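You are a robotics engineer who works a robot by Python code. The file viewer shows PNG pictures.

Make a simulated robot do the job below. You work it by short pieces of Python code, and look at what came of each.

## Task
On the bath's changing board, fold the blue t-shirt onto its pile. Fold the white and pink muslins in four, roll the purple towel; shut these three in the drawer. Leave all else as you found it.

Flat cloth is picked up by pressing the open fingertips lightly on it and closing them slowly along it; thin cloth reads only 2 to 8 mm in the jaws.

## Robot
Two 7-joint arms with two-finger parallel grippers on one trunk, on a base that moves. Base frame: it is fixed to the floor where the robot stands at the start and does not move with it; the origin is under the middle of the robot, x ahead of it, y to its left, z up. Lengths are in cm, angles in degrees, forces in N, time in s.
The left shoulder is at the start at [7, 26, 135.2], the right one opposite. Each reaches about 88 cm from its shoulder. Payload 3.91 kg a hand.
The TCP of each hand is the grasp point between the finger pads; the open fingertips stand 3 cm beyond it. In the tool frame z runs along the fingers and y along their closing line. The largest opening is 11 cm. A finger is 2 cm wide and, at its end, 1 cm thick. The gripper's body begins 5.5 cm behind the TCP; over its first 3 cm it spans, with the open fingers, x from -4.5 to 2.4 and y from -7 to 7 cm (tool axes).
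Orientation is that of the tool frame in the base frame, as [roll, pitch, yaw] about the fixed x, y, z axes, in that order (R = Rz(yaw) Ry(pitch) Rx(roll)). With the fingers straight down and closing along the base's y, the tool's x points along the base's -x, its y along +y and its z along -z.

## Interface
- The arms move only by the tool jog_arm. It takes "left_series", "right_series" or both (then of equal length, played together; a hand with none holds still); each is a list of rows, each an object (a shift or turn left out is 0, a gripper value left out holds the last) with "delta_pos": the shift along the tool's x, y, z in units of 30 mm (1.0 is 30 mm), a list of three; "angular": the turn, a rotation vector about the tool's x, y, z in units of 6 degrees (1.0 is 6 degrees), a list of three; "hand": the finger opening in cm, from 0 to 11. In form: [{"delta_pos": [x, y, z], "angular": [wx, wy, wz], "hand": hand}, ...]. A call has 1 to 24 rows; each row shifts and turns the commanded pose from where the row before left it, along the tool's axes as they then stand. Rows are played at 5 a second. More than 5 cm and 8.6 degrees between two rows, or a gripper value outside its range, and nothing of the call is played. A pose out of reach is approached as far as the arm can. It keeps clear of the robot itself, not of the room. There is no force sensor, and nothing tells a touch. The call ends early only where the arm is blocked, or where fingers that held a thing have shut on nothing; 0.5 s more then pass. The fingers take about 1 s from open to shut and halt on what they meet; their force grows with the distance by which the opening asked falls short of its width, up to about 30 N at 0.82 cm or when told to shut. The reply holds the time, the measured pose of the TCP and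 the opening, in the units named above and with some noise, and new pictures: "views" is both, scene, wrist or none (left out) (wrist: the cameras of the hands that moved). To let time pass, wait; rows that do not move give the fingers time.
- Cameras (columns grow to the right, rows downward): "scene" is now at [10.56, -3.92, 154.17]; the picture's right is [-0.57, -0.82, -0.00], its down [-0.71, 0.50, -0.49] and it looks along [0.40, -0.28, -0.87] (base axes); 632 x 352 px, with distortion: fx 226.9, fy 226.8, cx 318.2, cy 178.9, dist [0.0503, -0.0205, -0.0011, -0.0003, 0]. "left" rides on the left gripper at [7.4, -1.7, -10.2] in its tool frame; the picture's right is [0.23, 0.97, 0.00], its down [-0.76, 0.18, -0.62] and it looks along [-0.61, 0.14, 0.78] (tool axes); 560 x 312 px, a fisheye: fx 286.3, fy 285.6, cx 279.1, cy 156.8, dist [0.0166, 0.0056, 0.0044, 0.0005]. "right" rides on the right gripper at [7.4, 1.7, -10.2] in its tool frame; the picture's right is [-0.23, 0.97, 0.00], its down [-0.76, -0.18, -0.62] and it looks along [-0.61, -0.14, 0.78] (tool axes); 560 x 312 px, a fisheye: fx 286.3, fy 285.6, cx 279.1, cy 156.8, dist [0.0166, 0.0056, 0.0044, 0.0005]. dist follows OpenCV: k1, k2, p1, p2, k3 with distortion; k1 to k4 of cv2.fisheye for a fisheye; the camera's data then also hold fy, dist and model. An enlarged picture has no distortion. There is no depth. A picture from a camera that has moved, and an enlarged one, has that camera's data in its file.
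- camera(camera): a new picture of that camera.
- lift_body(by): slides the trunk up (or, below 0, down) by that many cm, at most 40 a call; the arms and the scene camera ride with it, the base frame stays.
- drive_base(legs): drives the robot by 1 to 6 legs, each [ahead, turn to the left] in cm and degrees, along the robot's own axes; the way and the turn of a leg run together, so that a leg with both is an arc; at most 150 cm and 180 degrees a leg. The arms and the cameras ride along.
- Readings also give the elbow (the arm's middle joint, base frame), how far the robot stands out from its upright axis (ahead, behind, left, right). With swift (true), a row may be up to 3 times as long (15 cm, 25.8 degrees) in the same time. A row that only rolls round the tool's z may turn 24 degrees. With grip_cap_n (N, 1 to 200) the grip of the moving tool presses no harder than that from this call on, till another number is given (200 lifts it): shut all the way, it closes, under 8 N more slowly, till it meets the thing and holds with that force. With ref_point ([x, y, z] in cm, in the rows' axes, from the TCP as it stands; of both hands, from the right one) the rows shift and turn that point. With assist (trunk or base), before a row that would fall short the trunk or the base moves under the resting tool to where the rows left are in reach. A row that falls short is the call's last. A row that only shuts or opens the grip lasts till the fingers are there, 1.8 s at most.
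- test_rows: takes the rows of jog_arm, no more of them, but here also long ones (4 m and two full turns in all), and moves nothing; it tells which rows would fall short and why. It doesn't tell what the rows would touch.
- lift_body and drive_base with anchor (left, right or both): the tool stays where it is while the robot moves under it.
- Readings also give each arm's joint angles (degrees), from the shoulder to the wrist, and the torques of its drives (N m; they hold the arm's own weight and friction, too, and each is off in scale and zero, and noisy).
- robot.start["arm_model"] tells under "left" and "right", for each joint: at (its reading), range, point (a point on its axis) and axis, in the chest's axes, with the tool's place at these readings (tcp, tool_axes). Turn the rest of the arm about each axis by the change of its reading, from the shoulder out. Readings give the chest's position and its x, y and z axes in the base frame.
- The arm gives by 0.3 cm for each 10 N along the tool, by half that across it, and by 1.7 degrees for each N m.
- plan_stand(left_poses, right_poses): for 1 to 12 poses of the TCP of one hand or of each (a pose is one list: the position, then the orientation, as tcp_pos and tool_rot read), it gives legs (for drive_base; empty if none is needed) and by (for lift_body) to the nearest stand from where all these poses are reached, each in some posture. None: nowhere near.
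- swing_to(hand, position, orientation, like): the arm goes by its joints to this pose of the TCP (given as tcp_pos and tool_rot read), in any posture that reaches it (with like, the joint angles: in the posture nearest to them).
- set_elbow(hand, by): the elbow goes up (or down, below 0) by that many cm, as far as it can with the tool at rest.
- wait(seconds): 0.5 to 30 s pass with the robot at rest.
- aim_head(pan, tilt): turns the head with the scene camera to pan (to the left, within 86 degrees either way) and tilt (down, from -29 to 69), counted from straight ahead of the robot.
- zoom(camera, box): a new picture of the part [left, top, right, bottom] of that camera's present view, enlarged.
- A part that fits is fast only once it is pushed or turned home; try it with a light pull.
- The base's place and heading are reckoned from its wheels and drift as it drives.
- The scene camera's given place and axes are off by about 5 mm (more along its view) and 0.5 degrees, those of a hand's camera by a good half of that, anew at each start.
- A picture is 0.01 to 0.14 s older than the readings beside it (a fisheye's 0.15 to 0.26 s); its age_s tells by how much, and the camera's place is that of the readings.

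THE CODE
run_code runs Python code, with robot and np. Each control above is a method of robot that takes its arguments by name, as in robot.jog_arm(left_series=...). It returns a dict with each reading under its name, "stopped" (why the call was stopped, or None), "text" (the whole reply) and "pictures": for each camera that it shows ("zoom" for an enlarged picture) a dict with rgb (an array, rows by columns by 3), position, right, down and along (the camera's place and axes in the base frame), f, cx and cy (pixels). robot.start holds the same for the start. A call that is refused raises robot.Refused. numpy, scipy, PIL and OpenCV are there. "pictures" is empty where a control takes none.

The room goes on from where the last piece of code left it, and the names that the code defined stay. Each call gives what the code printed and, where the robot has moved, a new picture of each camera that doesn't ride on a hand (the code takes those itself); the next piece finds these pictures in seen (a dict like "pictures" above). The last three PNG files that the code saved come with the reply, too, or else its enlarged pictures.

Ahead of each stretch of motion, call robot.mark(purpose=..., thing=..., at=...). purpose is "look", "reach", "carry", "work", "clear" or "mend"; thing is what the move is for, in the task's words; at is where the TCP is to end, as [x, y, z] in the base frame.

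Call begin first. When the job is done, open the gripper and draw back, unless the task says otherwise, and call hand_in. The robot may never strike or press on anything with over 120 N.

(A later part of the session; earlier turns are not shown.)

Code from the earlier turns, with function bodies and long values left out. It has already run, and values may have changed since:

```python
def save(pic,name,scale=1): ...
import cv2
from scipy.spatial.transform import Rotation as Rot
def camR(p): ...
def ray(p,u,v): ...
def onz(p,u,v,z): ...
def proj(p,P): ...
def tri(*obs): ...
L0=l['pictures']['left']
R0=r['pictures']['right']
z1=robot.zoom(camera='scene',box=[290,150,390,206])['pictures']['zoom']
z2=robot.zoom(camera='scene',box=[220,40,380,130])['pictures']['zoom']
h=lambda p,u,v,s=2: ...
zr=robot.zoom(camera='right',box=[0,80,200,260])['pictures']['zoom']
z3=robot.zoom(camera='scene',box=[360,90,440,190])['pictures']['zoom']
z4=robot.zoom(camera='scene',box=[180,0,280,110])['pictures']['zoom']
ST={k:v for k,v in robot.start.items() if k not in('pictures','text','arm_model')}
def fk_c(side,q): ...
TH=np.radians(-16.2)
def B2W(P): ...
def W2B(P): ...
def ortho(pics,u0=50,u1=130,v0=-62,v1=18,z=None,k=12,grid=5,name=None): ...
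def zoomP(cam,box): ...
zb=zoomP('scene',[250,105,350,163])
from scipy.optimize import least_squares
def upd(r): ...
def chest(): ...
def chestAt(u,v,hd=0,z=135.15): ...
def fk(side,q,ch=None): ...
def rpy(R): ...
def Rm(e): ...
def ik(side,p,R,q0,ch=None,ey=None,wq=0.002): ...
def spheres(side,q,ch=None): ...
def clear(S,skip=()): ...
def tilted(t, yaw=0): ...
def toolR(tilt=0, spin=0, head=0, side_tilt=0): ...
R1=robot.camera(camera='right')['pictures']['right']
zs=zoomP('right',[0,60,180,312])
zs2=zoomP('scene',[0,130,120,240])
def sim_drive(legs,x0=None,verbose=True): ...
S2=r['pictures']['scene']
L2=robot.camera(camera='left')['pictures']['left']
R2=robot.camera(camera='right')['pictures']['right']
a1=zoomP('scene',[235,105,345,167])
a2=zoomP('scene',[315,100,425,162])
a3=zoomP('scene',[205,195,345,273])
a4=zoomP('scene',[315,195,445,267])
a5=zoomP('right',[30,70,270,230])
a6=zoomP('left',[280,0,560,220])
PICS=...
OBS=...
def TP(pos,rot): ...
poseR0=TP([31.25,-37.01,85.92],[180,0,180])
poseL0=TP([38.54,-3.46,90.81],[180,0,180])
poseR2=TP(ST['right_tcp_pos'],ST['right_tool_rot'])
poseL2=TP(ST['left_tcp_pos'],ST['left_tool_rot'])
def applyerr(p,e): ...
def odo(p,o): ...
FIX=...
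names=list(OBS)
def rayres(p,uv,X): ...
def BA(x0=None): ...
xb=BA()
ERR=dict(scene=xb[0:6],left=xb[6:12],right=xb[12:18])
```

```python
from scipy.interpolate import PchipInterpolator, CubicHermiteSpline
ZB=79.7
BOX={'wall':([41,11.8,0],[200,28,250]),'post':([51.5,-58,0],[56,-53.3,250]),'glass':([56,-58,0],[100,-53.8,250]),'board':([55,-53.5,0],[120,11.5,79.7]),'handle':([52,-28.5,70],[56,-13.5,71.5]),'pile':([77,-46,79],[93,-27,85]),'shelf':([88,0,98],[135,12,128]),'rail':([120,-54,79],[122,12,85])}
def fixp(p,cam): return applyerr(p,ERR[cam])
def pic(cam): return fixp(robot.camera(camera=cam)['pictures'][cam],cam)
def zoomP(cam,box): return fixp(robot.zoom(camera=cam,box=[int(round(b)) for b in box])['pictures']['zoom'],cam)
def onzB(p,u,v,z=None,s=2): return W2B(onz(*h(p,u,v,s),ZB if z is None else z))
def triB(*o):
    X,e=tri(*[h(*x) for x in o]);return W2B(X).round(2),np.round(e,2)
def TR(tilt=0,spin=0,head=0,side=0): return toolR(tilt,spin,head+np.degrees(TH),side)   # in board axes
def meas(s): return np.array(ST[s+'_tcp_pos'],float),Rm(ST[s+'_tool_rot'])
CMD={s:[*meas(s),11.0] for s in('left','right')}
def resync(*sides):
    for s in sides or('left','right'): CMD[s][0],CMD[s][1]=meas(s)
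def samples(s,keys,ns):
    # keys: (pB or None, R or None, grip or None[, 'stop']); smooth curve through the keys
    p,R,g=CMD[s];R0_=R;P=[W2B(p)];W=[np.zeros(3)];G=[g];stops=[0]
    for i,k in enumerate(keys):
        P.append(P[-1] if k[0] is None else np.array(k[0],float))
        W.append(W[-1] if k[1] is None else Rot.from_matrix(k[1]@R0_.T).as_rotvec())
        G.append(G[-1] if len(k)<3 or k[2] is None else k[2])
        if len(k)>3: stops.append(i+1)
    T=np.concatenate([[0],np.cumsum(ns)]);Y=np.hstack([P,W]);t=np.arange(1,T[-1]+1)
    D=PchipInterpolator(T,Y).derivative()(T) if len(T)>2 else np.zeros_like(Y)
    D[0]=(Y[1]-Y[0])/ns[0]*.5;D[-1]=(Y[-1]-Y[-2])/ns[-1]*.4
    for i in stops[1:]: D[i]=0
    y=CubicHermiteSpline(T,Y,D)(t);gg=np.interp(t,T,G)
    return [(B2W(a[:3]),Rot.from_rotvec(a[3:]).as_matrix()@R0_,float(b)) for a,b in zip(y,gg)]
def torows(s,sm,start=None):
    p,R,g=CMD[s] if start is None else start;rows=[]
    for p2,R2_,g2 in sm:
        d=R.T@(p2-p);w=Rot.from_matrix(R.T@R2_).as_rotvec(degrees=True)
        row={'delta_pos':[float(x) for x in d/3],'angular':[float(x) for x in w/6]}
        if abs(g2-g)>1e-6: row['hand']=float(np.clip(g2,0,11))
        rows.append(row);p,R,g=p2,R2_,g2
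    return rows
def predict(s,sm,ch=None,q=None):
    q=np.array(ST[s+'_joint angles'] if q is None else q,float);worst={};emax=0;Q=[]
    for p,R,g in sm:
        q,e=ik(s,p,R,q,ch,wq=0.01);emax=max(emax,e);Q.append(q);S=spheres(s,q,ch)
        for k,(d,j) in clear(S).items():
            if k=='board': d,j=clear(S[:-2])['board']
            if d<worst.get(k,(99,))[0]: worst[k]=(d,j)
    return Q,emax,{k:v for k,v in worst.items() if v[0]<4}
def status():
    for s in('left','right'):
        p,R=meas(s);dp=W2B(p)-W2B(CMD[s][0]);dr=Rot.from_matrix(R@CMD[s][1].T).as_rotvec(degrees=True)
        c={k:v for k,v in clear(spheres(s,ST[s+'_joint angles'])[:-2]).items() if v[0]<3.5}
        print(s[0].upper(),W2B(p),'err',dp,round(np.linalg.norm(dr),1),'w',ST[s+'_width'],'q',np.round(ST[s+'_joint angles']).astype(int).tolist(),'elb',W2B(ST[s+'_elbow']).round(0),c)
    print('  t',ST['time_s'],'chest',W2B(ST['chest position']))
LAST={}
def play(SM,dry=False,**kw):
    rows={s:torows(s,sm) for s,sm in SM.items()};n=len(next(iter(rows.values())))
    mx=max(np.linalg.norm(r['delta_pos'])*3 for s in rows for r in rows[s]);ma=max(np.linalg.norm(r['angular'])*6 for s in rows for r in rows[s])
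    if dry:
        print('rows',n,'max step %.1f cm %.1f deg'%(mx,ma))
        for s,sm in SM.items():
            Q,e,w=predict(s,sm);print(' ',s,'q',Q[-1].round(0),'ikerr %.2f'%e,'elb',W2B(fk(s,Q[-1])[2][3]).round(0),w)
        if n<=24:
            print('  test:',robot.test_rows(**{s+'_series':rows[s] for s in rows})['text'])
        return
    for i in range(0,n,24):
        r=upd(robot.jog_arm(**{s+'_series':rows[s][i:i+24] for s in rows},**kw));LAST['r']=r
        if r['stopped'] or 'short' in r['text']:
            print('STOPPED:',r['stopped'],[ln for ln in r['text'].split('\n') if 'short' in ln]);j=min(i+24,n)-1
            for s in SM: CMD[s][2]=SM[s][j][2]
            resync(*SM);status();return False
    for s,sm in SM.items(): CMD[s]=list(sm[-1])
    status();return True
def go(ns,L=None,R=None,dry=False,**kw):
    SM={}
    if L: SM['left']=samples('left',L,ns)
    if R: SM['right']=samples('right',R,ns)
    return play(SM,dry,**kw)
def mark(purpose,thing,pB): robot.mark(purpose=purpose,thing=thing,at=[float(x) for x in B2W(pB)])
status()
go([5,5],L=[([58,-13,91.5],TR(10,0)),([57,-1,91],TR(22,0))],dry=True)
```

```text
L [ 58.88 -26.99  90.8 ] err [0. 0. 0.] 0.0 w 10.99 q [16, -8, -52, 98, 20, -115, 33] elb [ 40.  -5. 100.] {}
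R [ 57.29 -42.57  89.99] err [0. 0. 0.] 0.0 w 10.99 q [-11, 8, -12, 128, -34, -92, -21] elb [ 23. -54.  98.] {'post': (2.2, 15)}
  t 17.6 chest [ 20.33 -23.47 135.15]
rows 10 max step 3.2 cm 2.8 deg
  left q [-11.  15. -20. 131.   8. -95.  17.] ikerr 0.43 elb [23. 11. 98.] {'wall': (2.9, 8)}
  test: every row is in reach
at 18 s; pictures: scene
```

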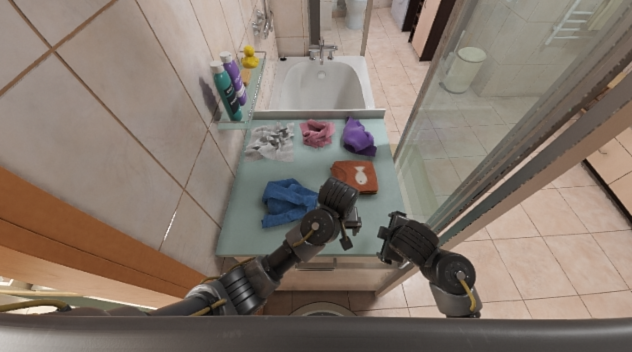

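```python
K=[([58,-15,91.5],TR(10,0)),([55.5,-4,88.5],TR(25,0))]
go([5,5],L=K,dry=True)
mark('reach','blue t-shirt',[55.5,-4,88.5]);go([5,5],L=K)
def sceneTiles(u0=54,u1=102,v0=-40,v1=12,w=110):
    p=pic('scene');px=proj(p,B2W([[a,b,ZB] for a in(u0,u1) for b in(v0,v1)]))
    x0,y0=px.min(0)-2;x1,y1=px.max(0)+2;hh=w*351/632;T=[p]
    nx=int(np.ceil((x1-x0)/(w-6)));ny=int(np.ceil((y1-y0)/(hh-4)))
    for j in range(ny):
        for i in range(nx):
            x=x0+i*(w-6);y=y0+j*(hh-4);x=min(max(x,0),631-w);y=min(max(y,0),351-hh);T.append(zoomP('scene',[x,y,x+w,y+hh]))
    return T
def top(u0=54,u1=102,v0=-40,v1=12,z=None,k=None,name='top.png',grid=5):
    T=sceneTiles(u0,u1,v0,v1);k=k or int(1000/max(u1-u0,v1-v0));LAST['T']=T
    return ortho(T,u0,u1,v0,v1,z=z,k=k,name=name,grid=grid)
_=top(58,90,-28,6,z=81.5)
L3=pic('left');save(L3,'l3.png',2)
```

```text
rows 10 max step 2.8 cm 3.6 deg
  left q [ -5.  28. -38. 128.  -4. -88.  50.] ikerr 0.37 elb [ 27.  18. 101.] {'wall': (0.2, 8)}
  test: every row is in reach
L [55.47 -4.04 88.53] err [-0.03 -0.04  0.03] 0.3 w 10.99 q [-1, 32, -49, 128, 11, -88, 45] elb [ 29.  21. 102.] {'wall': (-0.6, 8)}
R [ 57.29 -42.56  89.99] err [-0.    0.01  0.  ] 0.0 w 10.99 q [-11, 8, -12, 128, -34, -92, -21] elb [ 23. -54.  98.] {'post': (2.1, 15)}
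  t 20.0 chest [ 20.33 -23.48 135.15]
at 20 s; pictures: scene, top.png, l3.png
```

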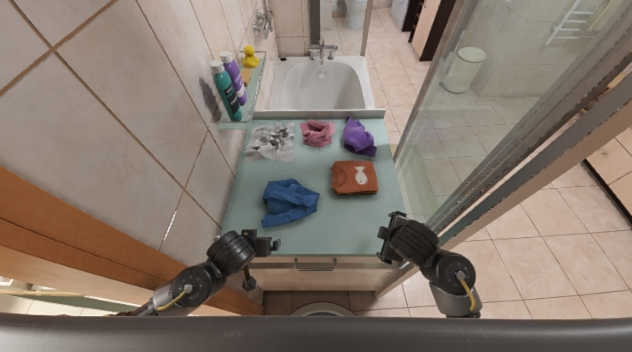

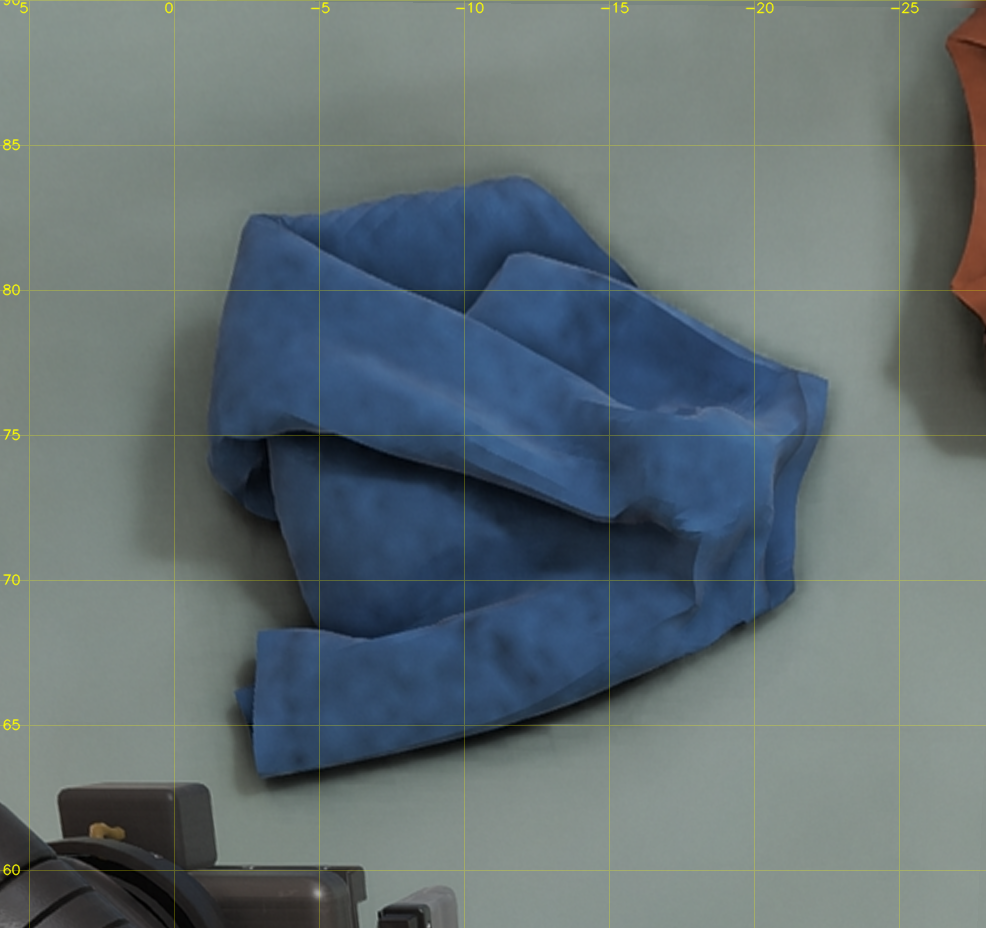

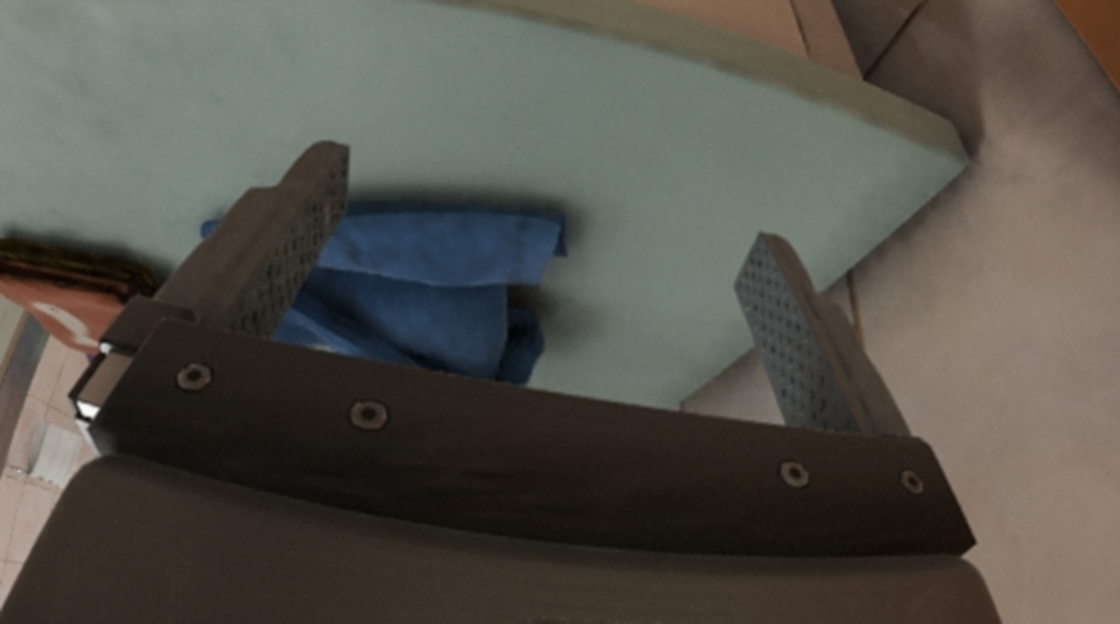

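```python
def enh(p,lo=None,hi=None,gam=0.8):
    a=(p['rgb'] if isinstance(p,dict) else p).astype(float);g=a[...,2]*.6+a[...,1]*.4
    m=(a[...,2]>a[...,0]*1.4)
    lo=np.percentile(g[m],1) if lo is None else lo;hi=np.percentile(g[m],99.7) if hi is None else hi
    o=(np.clip((g-lo)/(hi-lo),0,1)**gam*255);o=np.stack([o]*3,-1);o[~m]=a[~m];return o.astype(np.uint8)
b1=zoomP('scene',[245,172,340,230]);save(enh(b1),'b1.png',2)
b2=zoomP('left',[90,80,300,210]);save(enh(b2),'b2.png',2)
save(enh(zs),'b3.png',2)
print(ST['left_joint torques'])
```

```text
[3.83, 4.71, 2.45, 8.57, 0.64, 0.43, -0.19]
at 20 s; pictures: b1.png, b2.png, b3.png
```

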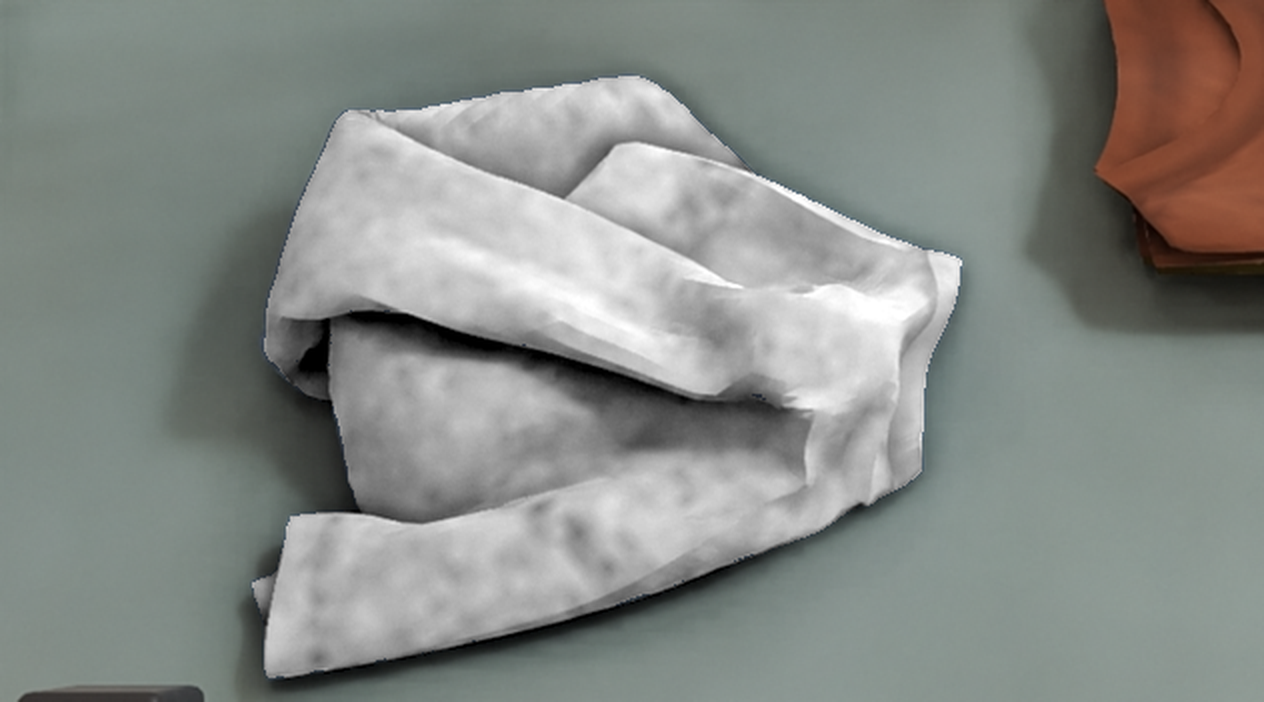

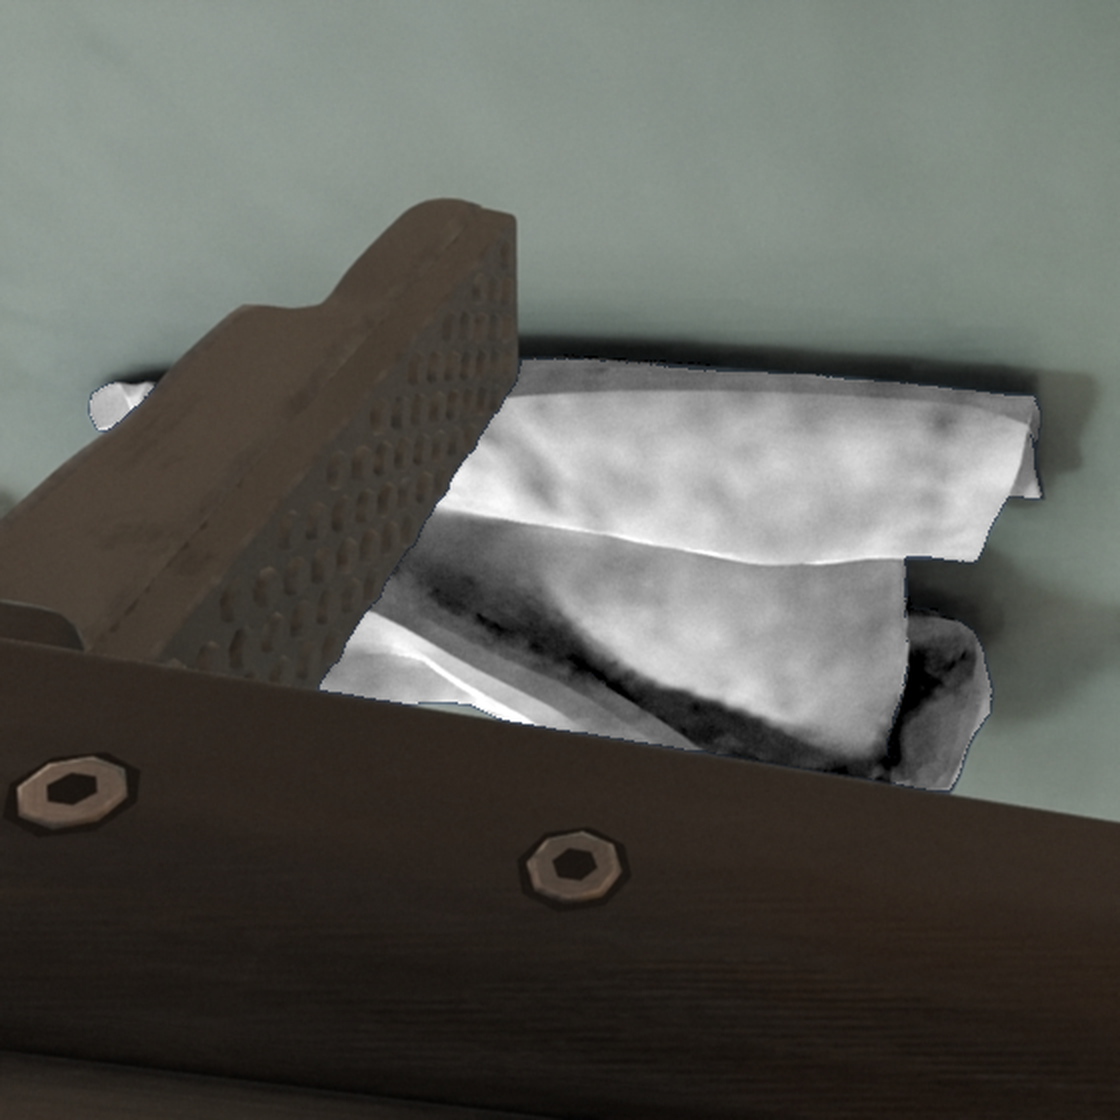

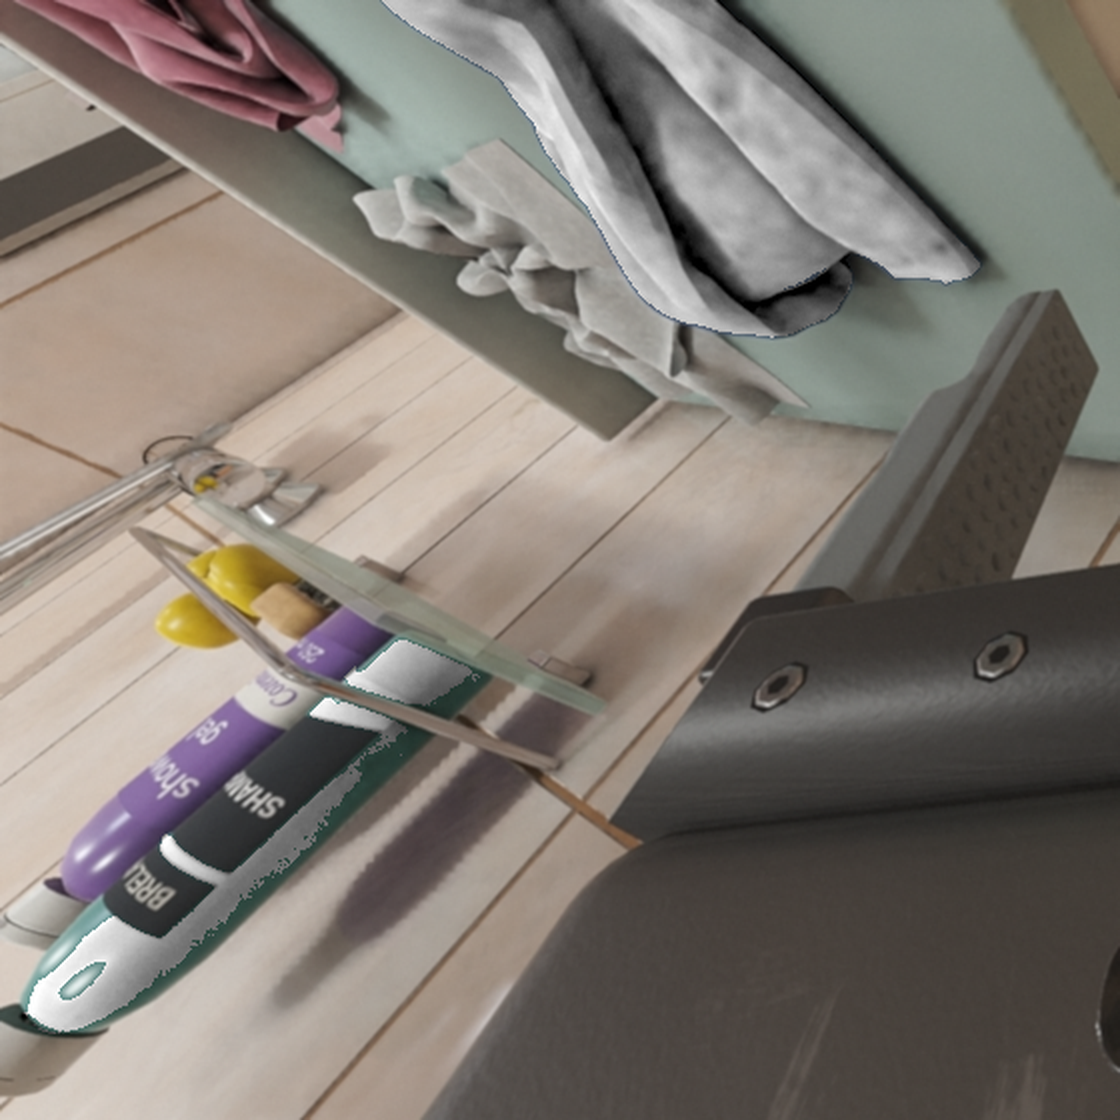

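```python
def manifold(s,p,R,eys=range(18,50,3),ch=None,q=None):
    q0=np.array(ST[s+'_joint angles'] if q is None else q,float)
    for order in (sorted(eys,reverse=True),):
        q=q0.copy()
        for ey in order:
            q,e=ik(s,p,R,q,ch,ey=ey,wq=0.001);S=spheres(s,q,ch);c=clear(S[:-2])
            print(ey,q.round(0),round(e,2),W2B(fk(s,q,ch)[2][3]).round(1),{k:v for k,v in c.items() if v[0]<5})
manifold('left',*meas('left'),eys=range(22,46,3))
print()
manifold('left',B2W([65,-4,83]),TR(25,0,-10),eys=range(20,42,3))
print()
manifold('right',B2W([72,-21,83]),TR(25,0,10),eys=range(16,42,4))
```

```text
43 [ -4.  30. -43. 128.   4. -88.  47.] 0.0 [ 27.6  19.5 101.2] {'wall': (-0.1, 8)}
40 [ -8.  24. -31. 128. -12. -88.  51.] 0.0 [ 25.   16.6 100. ] {'wall': (0.9, 8)}
37 [-11.  19. -23. 128. -25. -88.  54.] 0.0 [23.3 13.6 99. ] {'wall': (1.7, 8)}
34 [-12.  13. -15. 128. -37. -88.  57.] 0.0 [22.3 10.6 98.4] {'wall': (2.5, 8)}
31 [-13.   8.  -9. 128. -48. -88.  60.] 0.0 [21.9  7.5 97.9] {'wall': (3.2, 8)}
28 [-13.   3.  -3. 128. -58. -89.  62.] 0.0 [21.8  4.5 97.7] {'wall': (3.4, 9)}
25 [-13.  -2.   3. 127. -68. -89.  65.] 0.0 [22.1  1.5 97.6] {'wall': (3.3, 9)}
22 [-12.  -7.   9. 127. -78. -90.  66.] 0.0 [22.7 -1.5 97.7] {'wall': (3.2, 9)}

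41 [ 10.  26. -33. 105. -49. -69.  77.] 0.0 [ 36.   17.4 101.3] {'wall': (-5.5, 7)}
38 [  5.  20. -24. 105. -45. -71.  64.] 0.0 [33.2 14.5 99.6] {'wall': (-4.6, 7)}
35 [  1.  15. -17. 106. -38. -74.  50.] 0.0 [30.9 11.5 98.4] {'wall': (-1.6, 7)}
32 [ -2.  10. -13. 107. -28. -75.  34.] 0.0 [28.9  8.6 97.7] {'wall': (1.4, 7)}
29 [ -5.   5. -11. 107. -15. -76.  17.] 0.0 [27.4  5.6 97.3] {'wall': (3.9, 8)}
26 [ -6.   1.  -9. 107.   0. -76.  -0.] 0.0 [26.6  2.6 97.2] {}
23 [ -6.  -4.  -8. 107.  14. -76. -18.] 0.0 [26.4 -0.4 97.3] {}
20 [ -6.  -9.  -6. 107.  26. -75. -33.] 0.0 [26.7 -3.4 97.7] {}

40 [ 39.   3. -67.  74. -44. -67.  99.] 0.04 [ 51.9 -48.6 106.3] {'post': (-1.3, 5), 'glass': (0.6, 5), 'pile': (4.7, 14)}
36 [ 40.   3. -68.  74. -45. -66. 102.] 0.03 [ 52.4 -48.6 106.7] {'post': (-1.3, 5), 'glass': (0.3, 5), 'pile': (4.7, 14)}
32 [ 40.   3. -68.  74. -45. -66. 102.] 0.02 [ 52.4 -48.6 106.8] {'post': (-1.3, 5), 'glass': (0.3, 5), 'pile': (4.7, 14)}
28 [ 40.   3. -68.  74. -45. -66. 102.] 0.01 [ 52.4 -48.6 106.8] {'post': (-1.3, 5), 'glass': (0.3, 5), 'pile': (4.7, 14)}
24 [ 51.   2. -86.  72. -52. -55. 125.] 0.0 [ 56.9 -47.9 111.5] {'post': (-0.9, 4), 'glass': (-0.1, 5), 'pile': (4.7, 14)}
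20 [  68.   -5. -118.   73.  -48.  -37.  154.] 0.0 [ 61.5 -43.7 119.8] {'post': (2.2, 3), 'glass': (3.0, 4), 'pile': (4.7, 14)}
16 [  76.  -12. -135.   74.  -41.  -27.  169.] 0.0 [ 62.3 -39.7 124.2] {'post': (4.2, 3), 'pile': (4.7, 14)}
at 20 s; pictures: none, as the robot has not moved
```

```python
def bestq(s,pB,R,ey=27,ch=None):
    p=B2W(pB);best=None
    for q0 in([0,2,-10,100,0,-70,0],[20,2,-30,70,0,-50,0],[-10,5,-10,125,0,-88,0]):
        q0=np.array(q0,float)
        _,R1_,_,_=fk(s,q0,ch);w=Rot.from_matrix(R1_.T@R).as_rotvec(degrees=True)[2];q0[6]=np.clip(w*(-1 if s=='left' else 1),-170,170)
        q,e=ik(s,p,R,q0,ch,ey=ey,wq=0.003);sc=e*20+abs(q[4])/40+abs(abs((chest() if ch is None else ch)[1][:,1]@(fk(s,q,ch)[2][3]-(chest() if ch is None else ch)[0]))-ey)/5
        if best is None or sc<best[0]: best=(sc,q,e)
    return best[1],best[2]
def swingcheck(s,q1):
    q0=np.array(ST[s+'_joint angles']);worst={};P=[]
    for t in np.linspace(0,1,11):
        q=q0+(q1-q0)*t;P.append(W2B(fk(s,q)[0]))
        for k,(d,j) in clear(spheres(s,q)).items():
            if d<worst.get(k,(99,))[0]: worst[k]=(d,j,round(t,1))
    print(s,'q',q1.round(0),'elb',W2B(fk(s,q1)[2][3]).round(0),{k:v for k,v in worst.items() if v[0]<4},'path',np.round(P[::2],0).tolist())
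def swing(s,pB,R,q):
    r=upd(robot.swing_to(hand=s,position=[float(x) for x in B2W(pB)],orientation=[float(x) for x in rpy(R)],like=[float(x) for x in q]))
    if r['stopped']: print('STOPPED',r['stopped'])
    CMD[s][0],CMD[s][1]=B2W(pB),R;status()
qL,e=bestq('left',[63,-4,88.5],TR(28,0,-10),ey=25);print(e);swingcheck('left',qL)
q,e=bestq('right',[69,-23,89],TR(28,0,20),ey=22);print(e);swingcheck('right',q)
go([5,6],R=[([63,-35,91],TR(28,40,10)),([69,-23,89],TR(28,0,20))],dry=True)
```

```text
0.019085631706329497
left q [ -9.   2.  -9. 119.  -8. -83.   7.] elb [25.  3. 97.] {'wall': (-0.6, 8, np.float64(0.0))} path [[55.0, -4.0, 89.0], [58.0, -5.0, 89.0], [60.0, -6.0, 90.0], [62.0, -5.0, 90.0], [63.0, -5.0, 90.0], [63.0, -4.0, 89.0]]
0.004745898203615921
right q [ 15.  -1. -48.  97.  22. -82.   6.] elb [ 39. -47.  99.] {'post': (2.1, 15, np.float64(0.0))} path [[57.0, -43.0, 90.0], [60.0, -38.0, 89.0], [63.0, -33.0, 89.0], [65.0, -29.0, 89.0], [67.0, -26.0, 89.0], [69.0, -23.0, 89.0]]
rows 11 max step 2.7 cm 6.3 deg
  right q [ 17.   2. -44.  97. -13. -82.  38.] ikerr 0.01 elb [ 40. -49. 100.] {'post': (2.7, 9)}
  test: every row is in reach
at 20 s; pictures: scene
```

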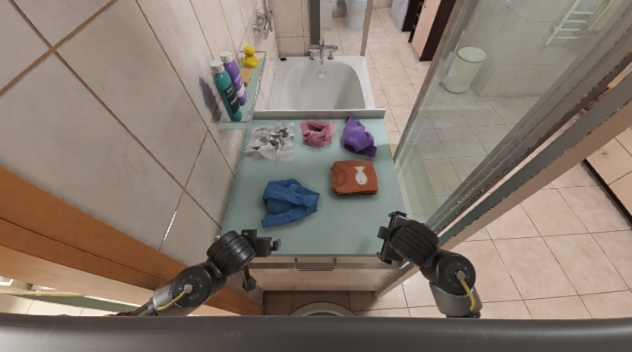

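```python
mark('reach','blue t-shirt',[63,-4,88.5]);swing('left',[63,-4,88.5],TR(28,0,-10),qL)
mark('reach','blue t-shirt',[68.5,-24.5,89])
K=[([63,-35,91],TR(30,35,10),9),([68.5,-24.5,89],TR(30,0,18),7)]
go([5,6],R=K,dry=True);go([5,6],R=K)
Lp=pic('left');Rp=pic('right');save(Lp,'l.png',2);save(Rp,'r.png',2)
```

```text
L [63.04 -3.99 88.48] err [ 0.04  0.01 -0.02] 0.2 w 10.99 q [-9, 1, -8, 119, -8, -82, 7] elb [25.  3. 97.] {}
R [ 57.29 -42.58  89.99] err [ 0.   -0.01  0.  ] 0.0 w 10.99 q [-11, 8, -12, 128, -34, -92, -21] elb [ 23. -54.  98.] {'post': (2.1, 15)}
  t 21.8 chest [ 20.34 -23.48 135.19]
rows 11 max step 2.4 cm 6.2 deg
  right q [ 17.   6. -47. 100. -13. -81.  44.] ikerr 0.01 elb [ 41. -51. 100.] {'post': (2.5, 9)}
  test: every row is in reach
L [63.05 -3.97 88.49] err [ 0.05  0.03 -0.01] 0.2 w 10.99 q [-9, 1, -8, 119, -8, -82, 7] elb [25.  3. 97.] {}
R [ 68.5  -24.44  89.02] err [-0.    0.06  0.02] 0.2 w 6.99 q [18, 6, -47, 100, -15, -81, 46] elb [ 41. -51. 100.] {}
  t 24.4 chest [ 20.36 -23.44 135.19]
at 24 s; pictures: scene, l.png, r.png
```

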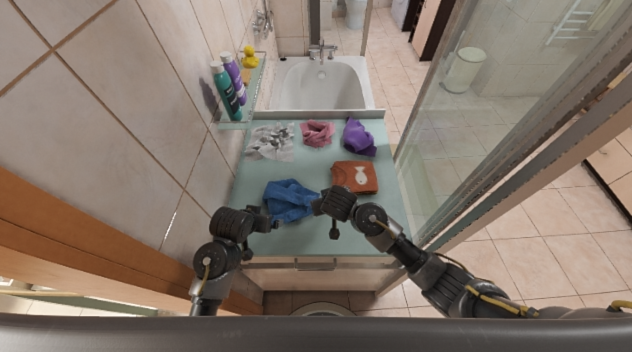

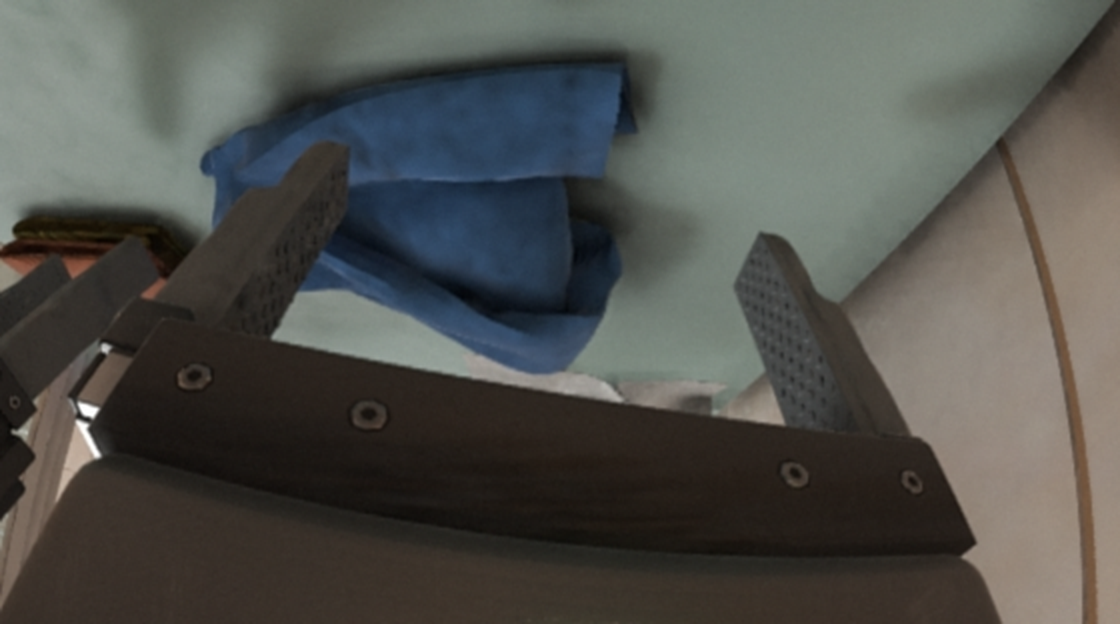

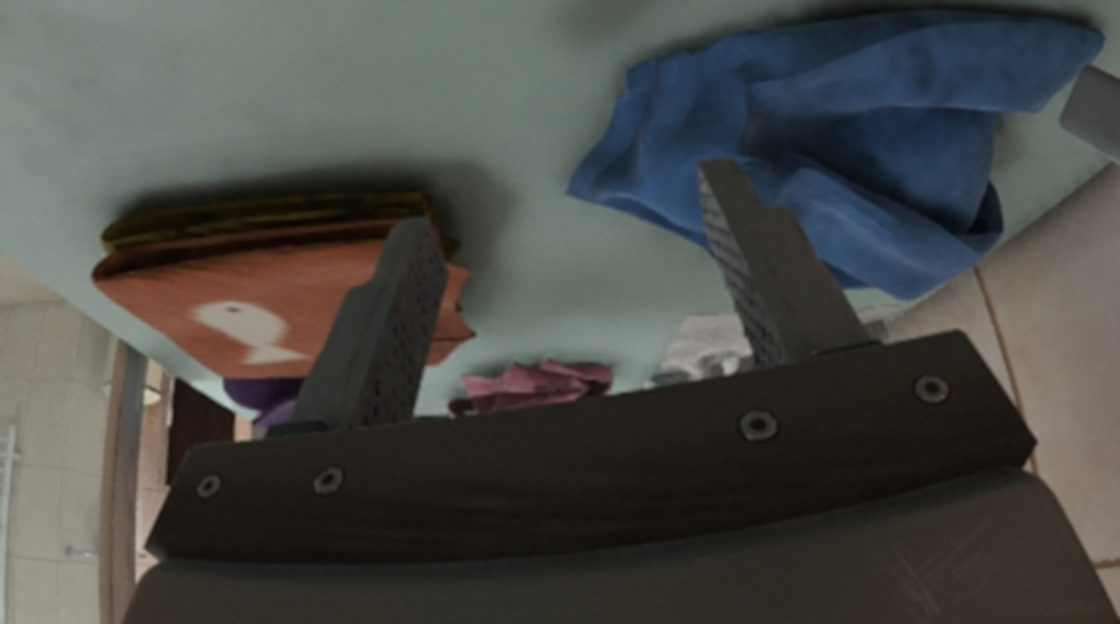

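```python
def flip(p):
    q=dict(p);H,W=p['rgb'].shape[:2];q['rgb']=np.ascontiguousarray(p['rgb'][::-1,::-1]);q['right']=-np.array(p['right']);q['down']=-np.array(p['down']);q['cx']=W-1-p['cx'];q['cy']=H-1-p['cy'];return q
def bright(p,g=.65):
    a=(p['rgb'] if isinstance(p,dict) else p)/255.;a=a/max(np.percentile(a,99.5),.2);return (np.clip(a,0,1)**g*255).astype(np.uint8)
def zoomAt(cam,pB,size,p=None):
    p=pic(cam) if p is None else p;x,y=proj(p,B2W(pB))[0];H,W=p['rgb'].shape[:2]
    w=size;hh=size*(351/632 if cam=='scene' else 1);x0=np.clip(x-w/2,0,W-w);y0=np.clip(y-hh/2,0,H-hh)
    z=zoomP(cam,[x0,y0,x0+w,y0+hh]);return z if cam=='scene' else flip(z)
c1=zoomAt('right',[72,-18,81],170);save(bright(c1,.9),'c1.png',2)
c2=zoomAt('left',[70,-6,81],200);save(bright(c2,.9),'c2.png',2)
```

```text
at 24 s; pictures: c1.png, c2.png
```

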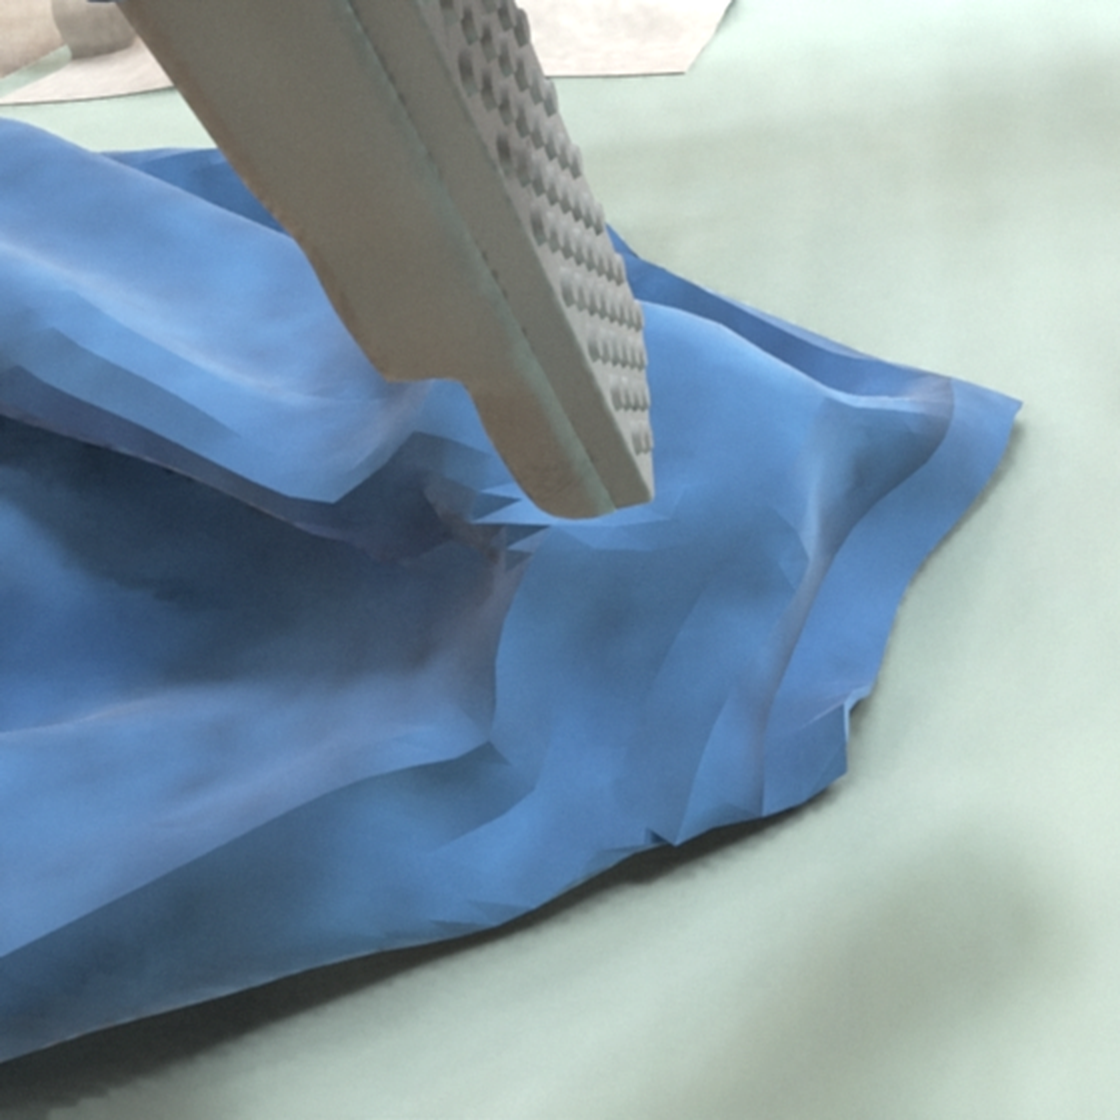

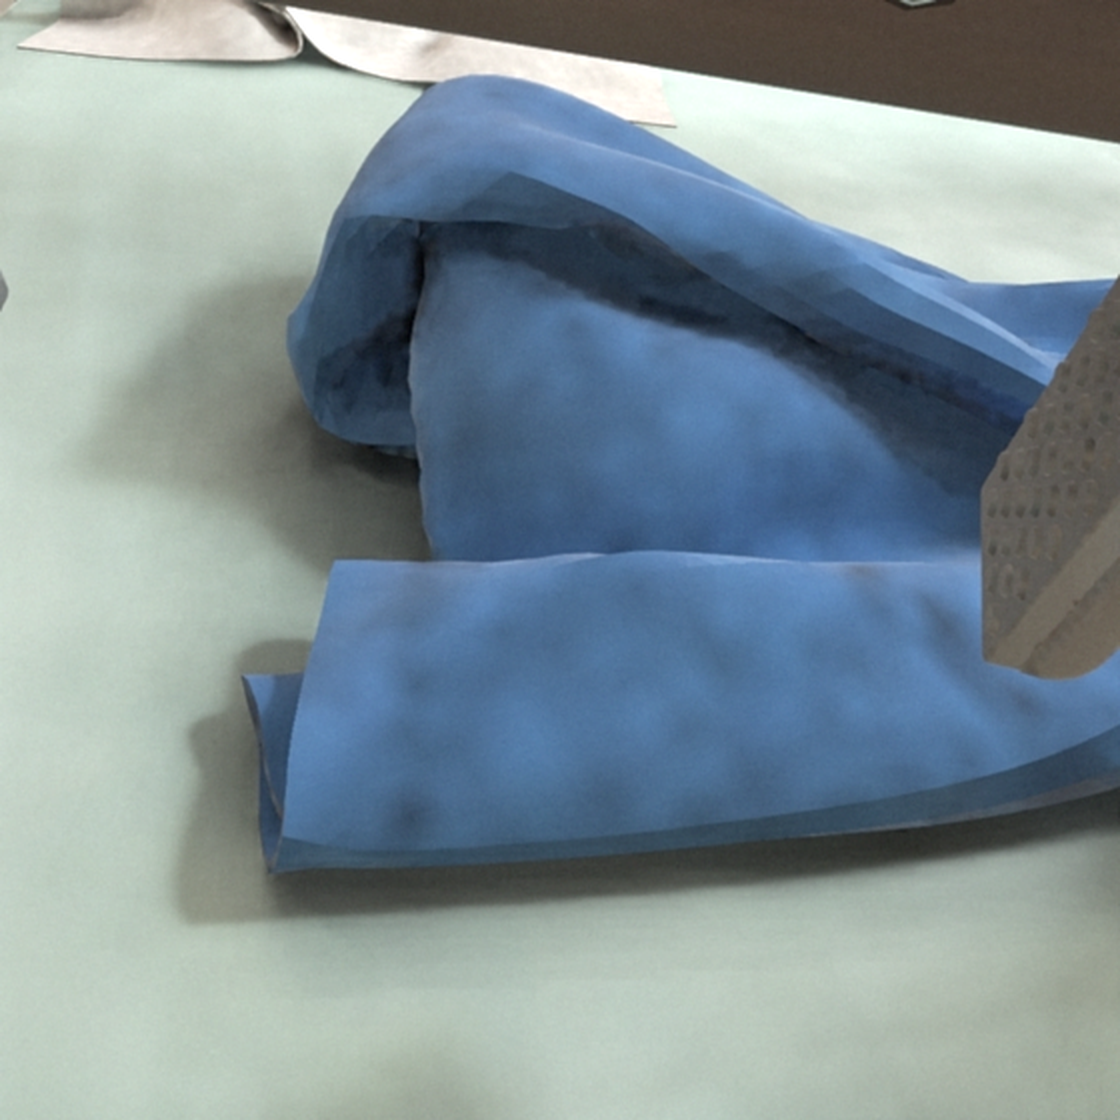

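```python
zbc=odo(fixp(zb,'scene'),xb[18:21])
for nm,o in dict(neckA=[(b1,961,260),(c1,1021,402),(zbc,879,182)],neckB=[(b1,921,470),(c1,846,775),(zbc,914,341)],
  farcorner=[(b1,618,146),(zbc,558,152)],under=[(b1,638,76),(zbc,535,111)],topL=[(b1,345,113),(zbc,320,170)],
  cuff1=[(b1,290,517),(c2,332,561),(zbc,401,511)],cuff2=[(b1,252,582),(c2,243,676),(zbc,388,572)],cuff3=[(b1,267,677),(c2,272,873),(zbc,435,640)],
  notch=[(b1,868,503),(c1,678,846),(zbc,880,378)],ridge=[(b1,708,397),(c1,335,500),(zbc,736,310)]).items():
    print(nm,*triB(*o))
c3=zoomAt('right',[78,-17,81],110);save(bright(c3,.9),'c3.png',2)
c4=zoomAt('left',[67,-15,81],140);save(bright(c4,.9),'c4.png',2)
```

```text
neckA [ 77.28 -22.48  80.56] [0.14 0.12 0.07]
neckB [ 70.02 -21.29  80.52] [0.11 0.08 0.06]
farcorner [ 80.48 -11.81  82.49] [0.01 0.01]
under [ 84.68 -11.91  80.4 ] [0.05 0.05]
topL [80.31 -3.64 84.66] [0.02 0.02]
cuff1 [68.23 -2.89 81.28] [0.05 0.04 0.07]
cuff2 [66.5  -1.9  80.59] [0.06 0.03 0.05]
cuff3 [63.67 -2.7  80.25] [0.1  0.06 0.08]
notch [ 68.87 -19.69  80.63] [0.16 0.1  0.13]
ridge [ 70.81 -15.28  83.72] [0.06 0.14 0.19]
at 24 s; pictures: c3.png, c4.png
```

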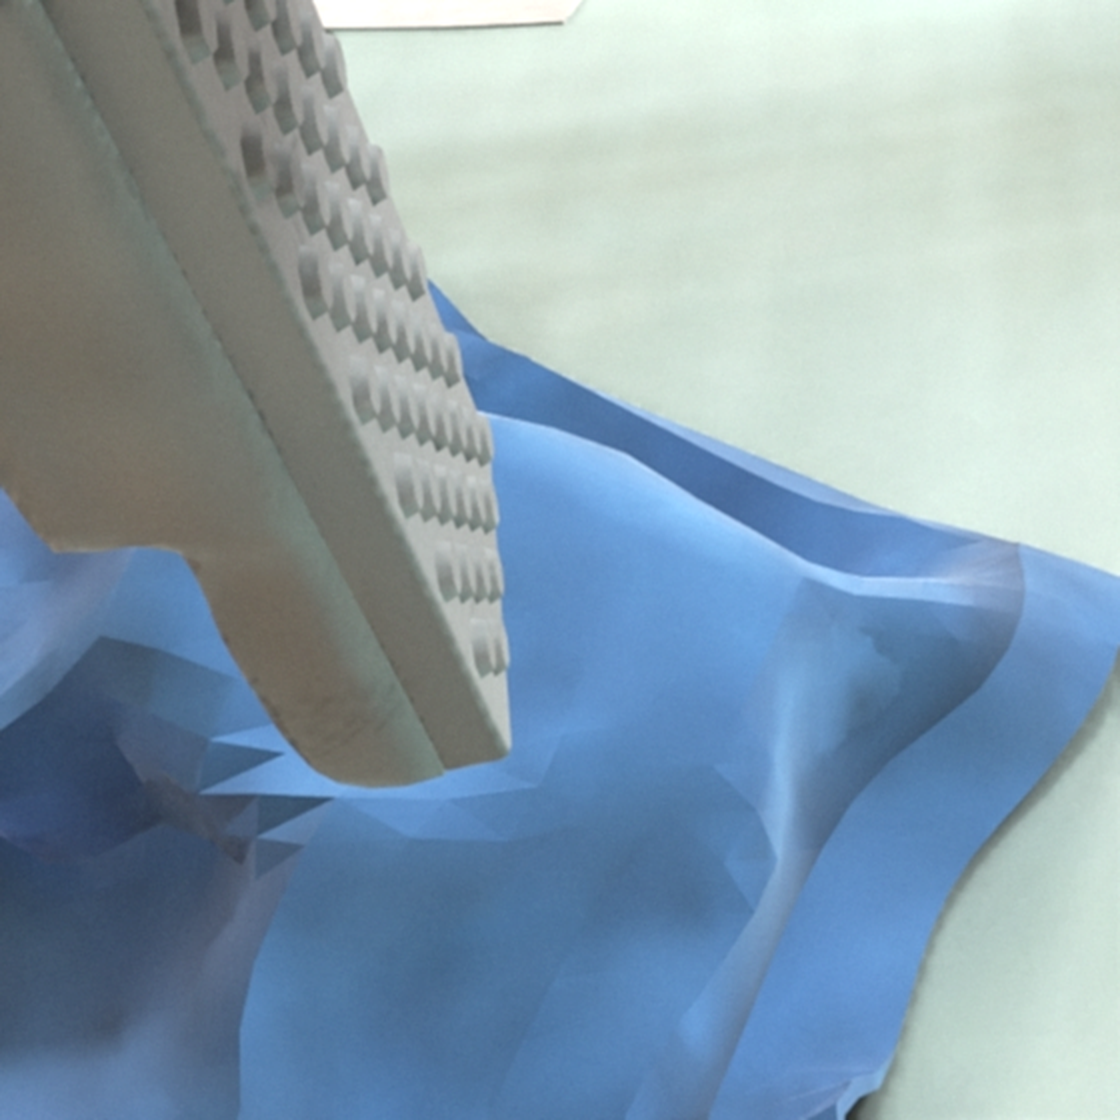

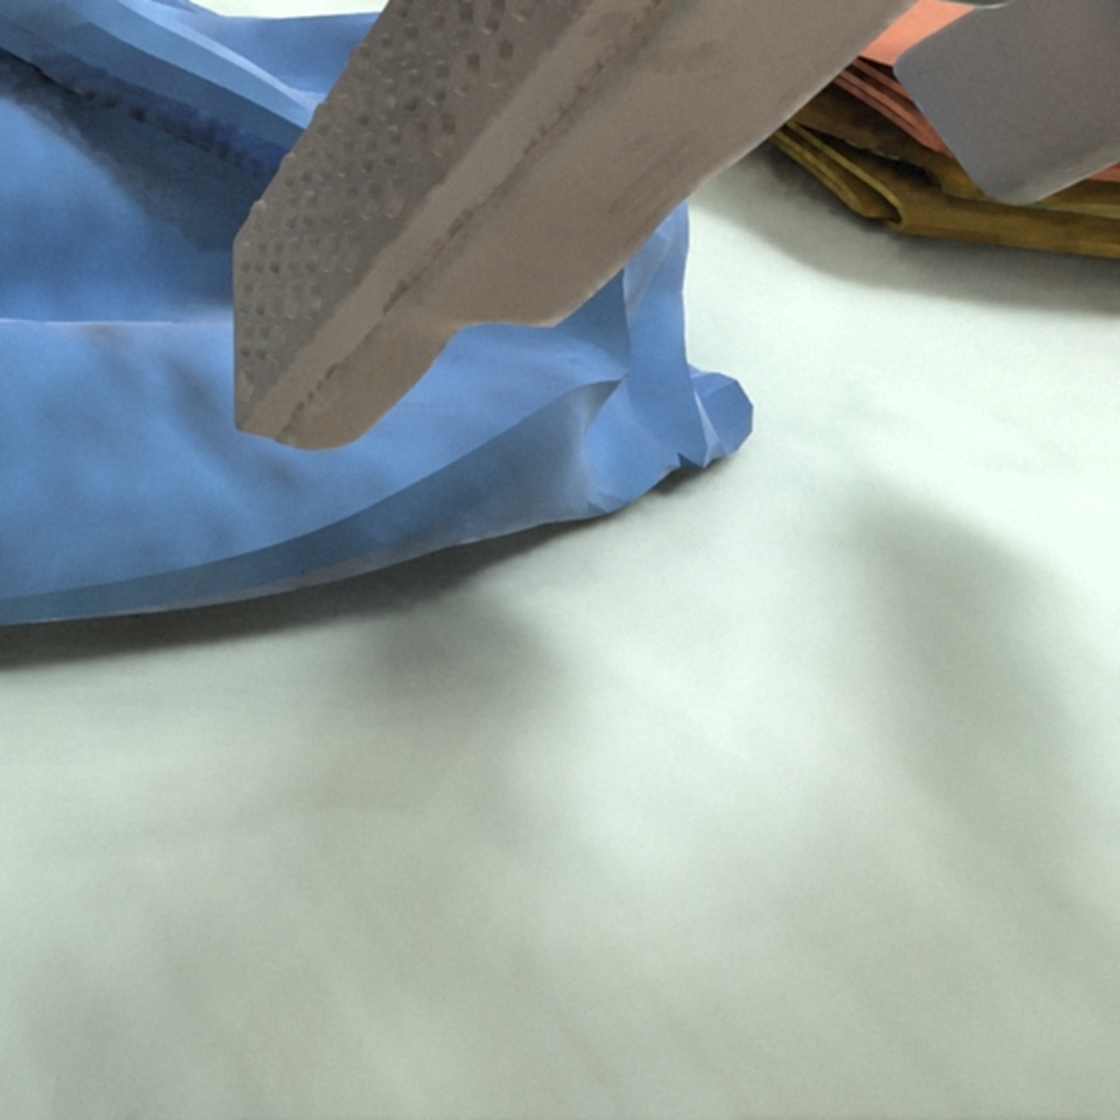

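```python
o1=lambda p,c: odo(fixp(p,c),xb[18:21])
z4c,zs2c,zsc,a1c=o1(z4,'scene'),o1(zs2,'scene'),o1(zs,'right'),fixp(a1,'scene')
print('glass corner',triB((z4c,730,445),(zs2c,527,462),(a1c,175,280)))
print('rail corner',triB((z4c,719,381),(zs2c,471,408),(a1c,160,190),(zsc,290,675)))
print('rail wall',triB((z4c,508,432),(zs2c,148,612),(zsc,555,763)))
S2c=fixp(S2,'scene')
print('bottle top',triB((z4c,475,12),(S2c,431,129)))
def tipP(p,R,low=True):
    # TCP (board frame) that puts the middle of the fingertip ends at p (low: p[2] is the lowest edge)
    Rb=Rot.from_euler('z',-TH).as_matrix()@R;p=np.array(p,float)
    if low: p[2]+=0.9*abs(Rb[2,0])
    return p-3*Rb[:,2]
RLg=TR(25,0,-67);RRg=TR(30,0,69)
gL=tipP([67.0,-13.8,80.4],RLg);gR=tipP([79.4,-14.4,80.9],RRg);print(gL,gR)
KL=[(gL+[-1,2,7],TR(27,0,-45),6),(gL+[0,0,3.5],RLg,4.6)]
KR=[(gR+[-3,-3,7.5],TR(30,0,50),5),(gR+[0,0,3.5],RRg,3.8)]
go([6,5],L=KL,R=KR,dry=True)
```

```text
glass corner (array([91.55,  1.42, 99.93]), array([0.03, 0.04, 0.02]))
rail corner (array([ 91.51,   0.93, 103.57]), array([0.1 , 0.03, 0.09, 0.08]))
rail wall (array([ 91.57,  12.51, 103.31]), array([0.11, 0.06, 0.15]))
bottle top (array([ 96.3 ,   6.44, 119.99]), array([0.05, 0.05]))
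[ 66.5  -12.63  83.5 ] [ 78.86 -15.8   83.95]
rows 11 max step 1.9 cm 6.8 deg
  left q [  5. -22.   7. 103.  12. -98. -85.] ikerr 0.04 elb [ 33. -11. 100.] {}
  right q [ 36. -12. -19.  52. -49. -58.   3.] ikerr 0.01 elb [ 51. -41. 107.] {'pile': (2.8, 17)}
  test: every row is in reach
at 24 s; pictures: scene
```

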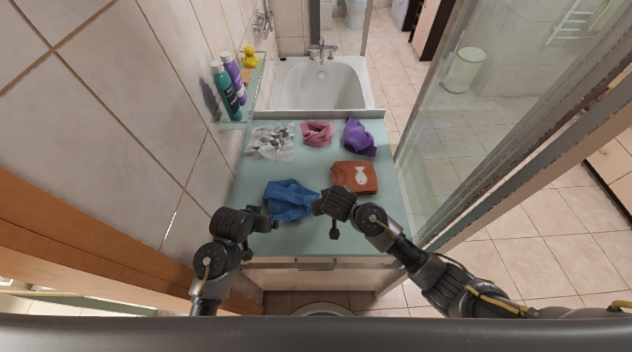

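```python
BOX['shelf']=([91,0.5,99],[135,12,104.5]);BOX['bottles']=([93,3,99],[115,12,121])
mark('reach','blue t-shirt',gR)
go([6,5],L=KL,R=KR)
def drawtips(p,s,pB,R,w,col=(255,0,0),img=None,sc=2):
    img=cv2.resize(bright(p,.9),None,fx=sc,fy=sc,interpolation=cv2.INTER_CUBIC) if img is None else img
    for sg in(1,-1):
        P=[B2W(pB)+R@np.array([x,sg*y,3]) for x,y in((1,w/2),(1,w/2+1),(-1,w/2+1),(-1,w/2))]
        cv2.polylines(img,[((proj(p,P)+.5)*sc-.5).astype(np.int32)],True,col,1,cv2.LINE_AA)
    return img
def show(s,pB,R,w,size=260,name=None):
    tip=np.array(pB)+3*W2B(R[:,2]);z=zoomAt(s,tip,size);save(drawtips(z,s,pB,R,w),name or s[0]+'.png');return z
zl=show('left',gL,RLg,4.6);zr_=show('right',gR,RRg,3.8)
```

```text
L [ 66.55 -12.67  86.97] err [ 0.04 -0.03 -0.03] 0.2 w 4.6 q [12, -9, -18, 96, 79, -104, -124] elb [38. -4. 99.] {}
R [ 78.85 -15.81  87.43] err [-0.01 -0.01 -0.02] 0.2 w 3.73 q [37, -11, -22, 51, -51, -56, 6] elb [ 52. -41. 108.] {}
  t 30.7 chest [ 20.4  -23.47 135.15]
at 31 s; pictures: scene, l.png, r.png
```

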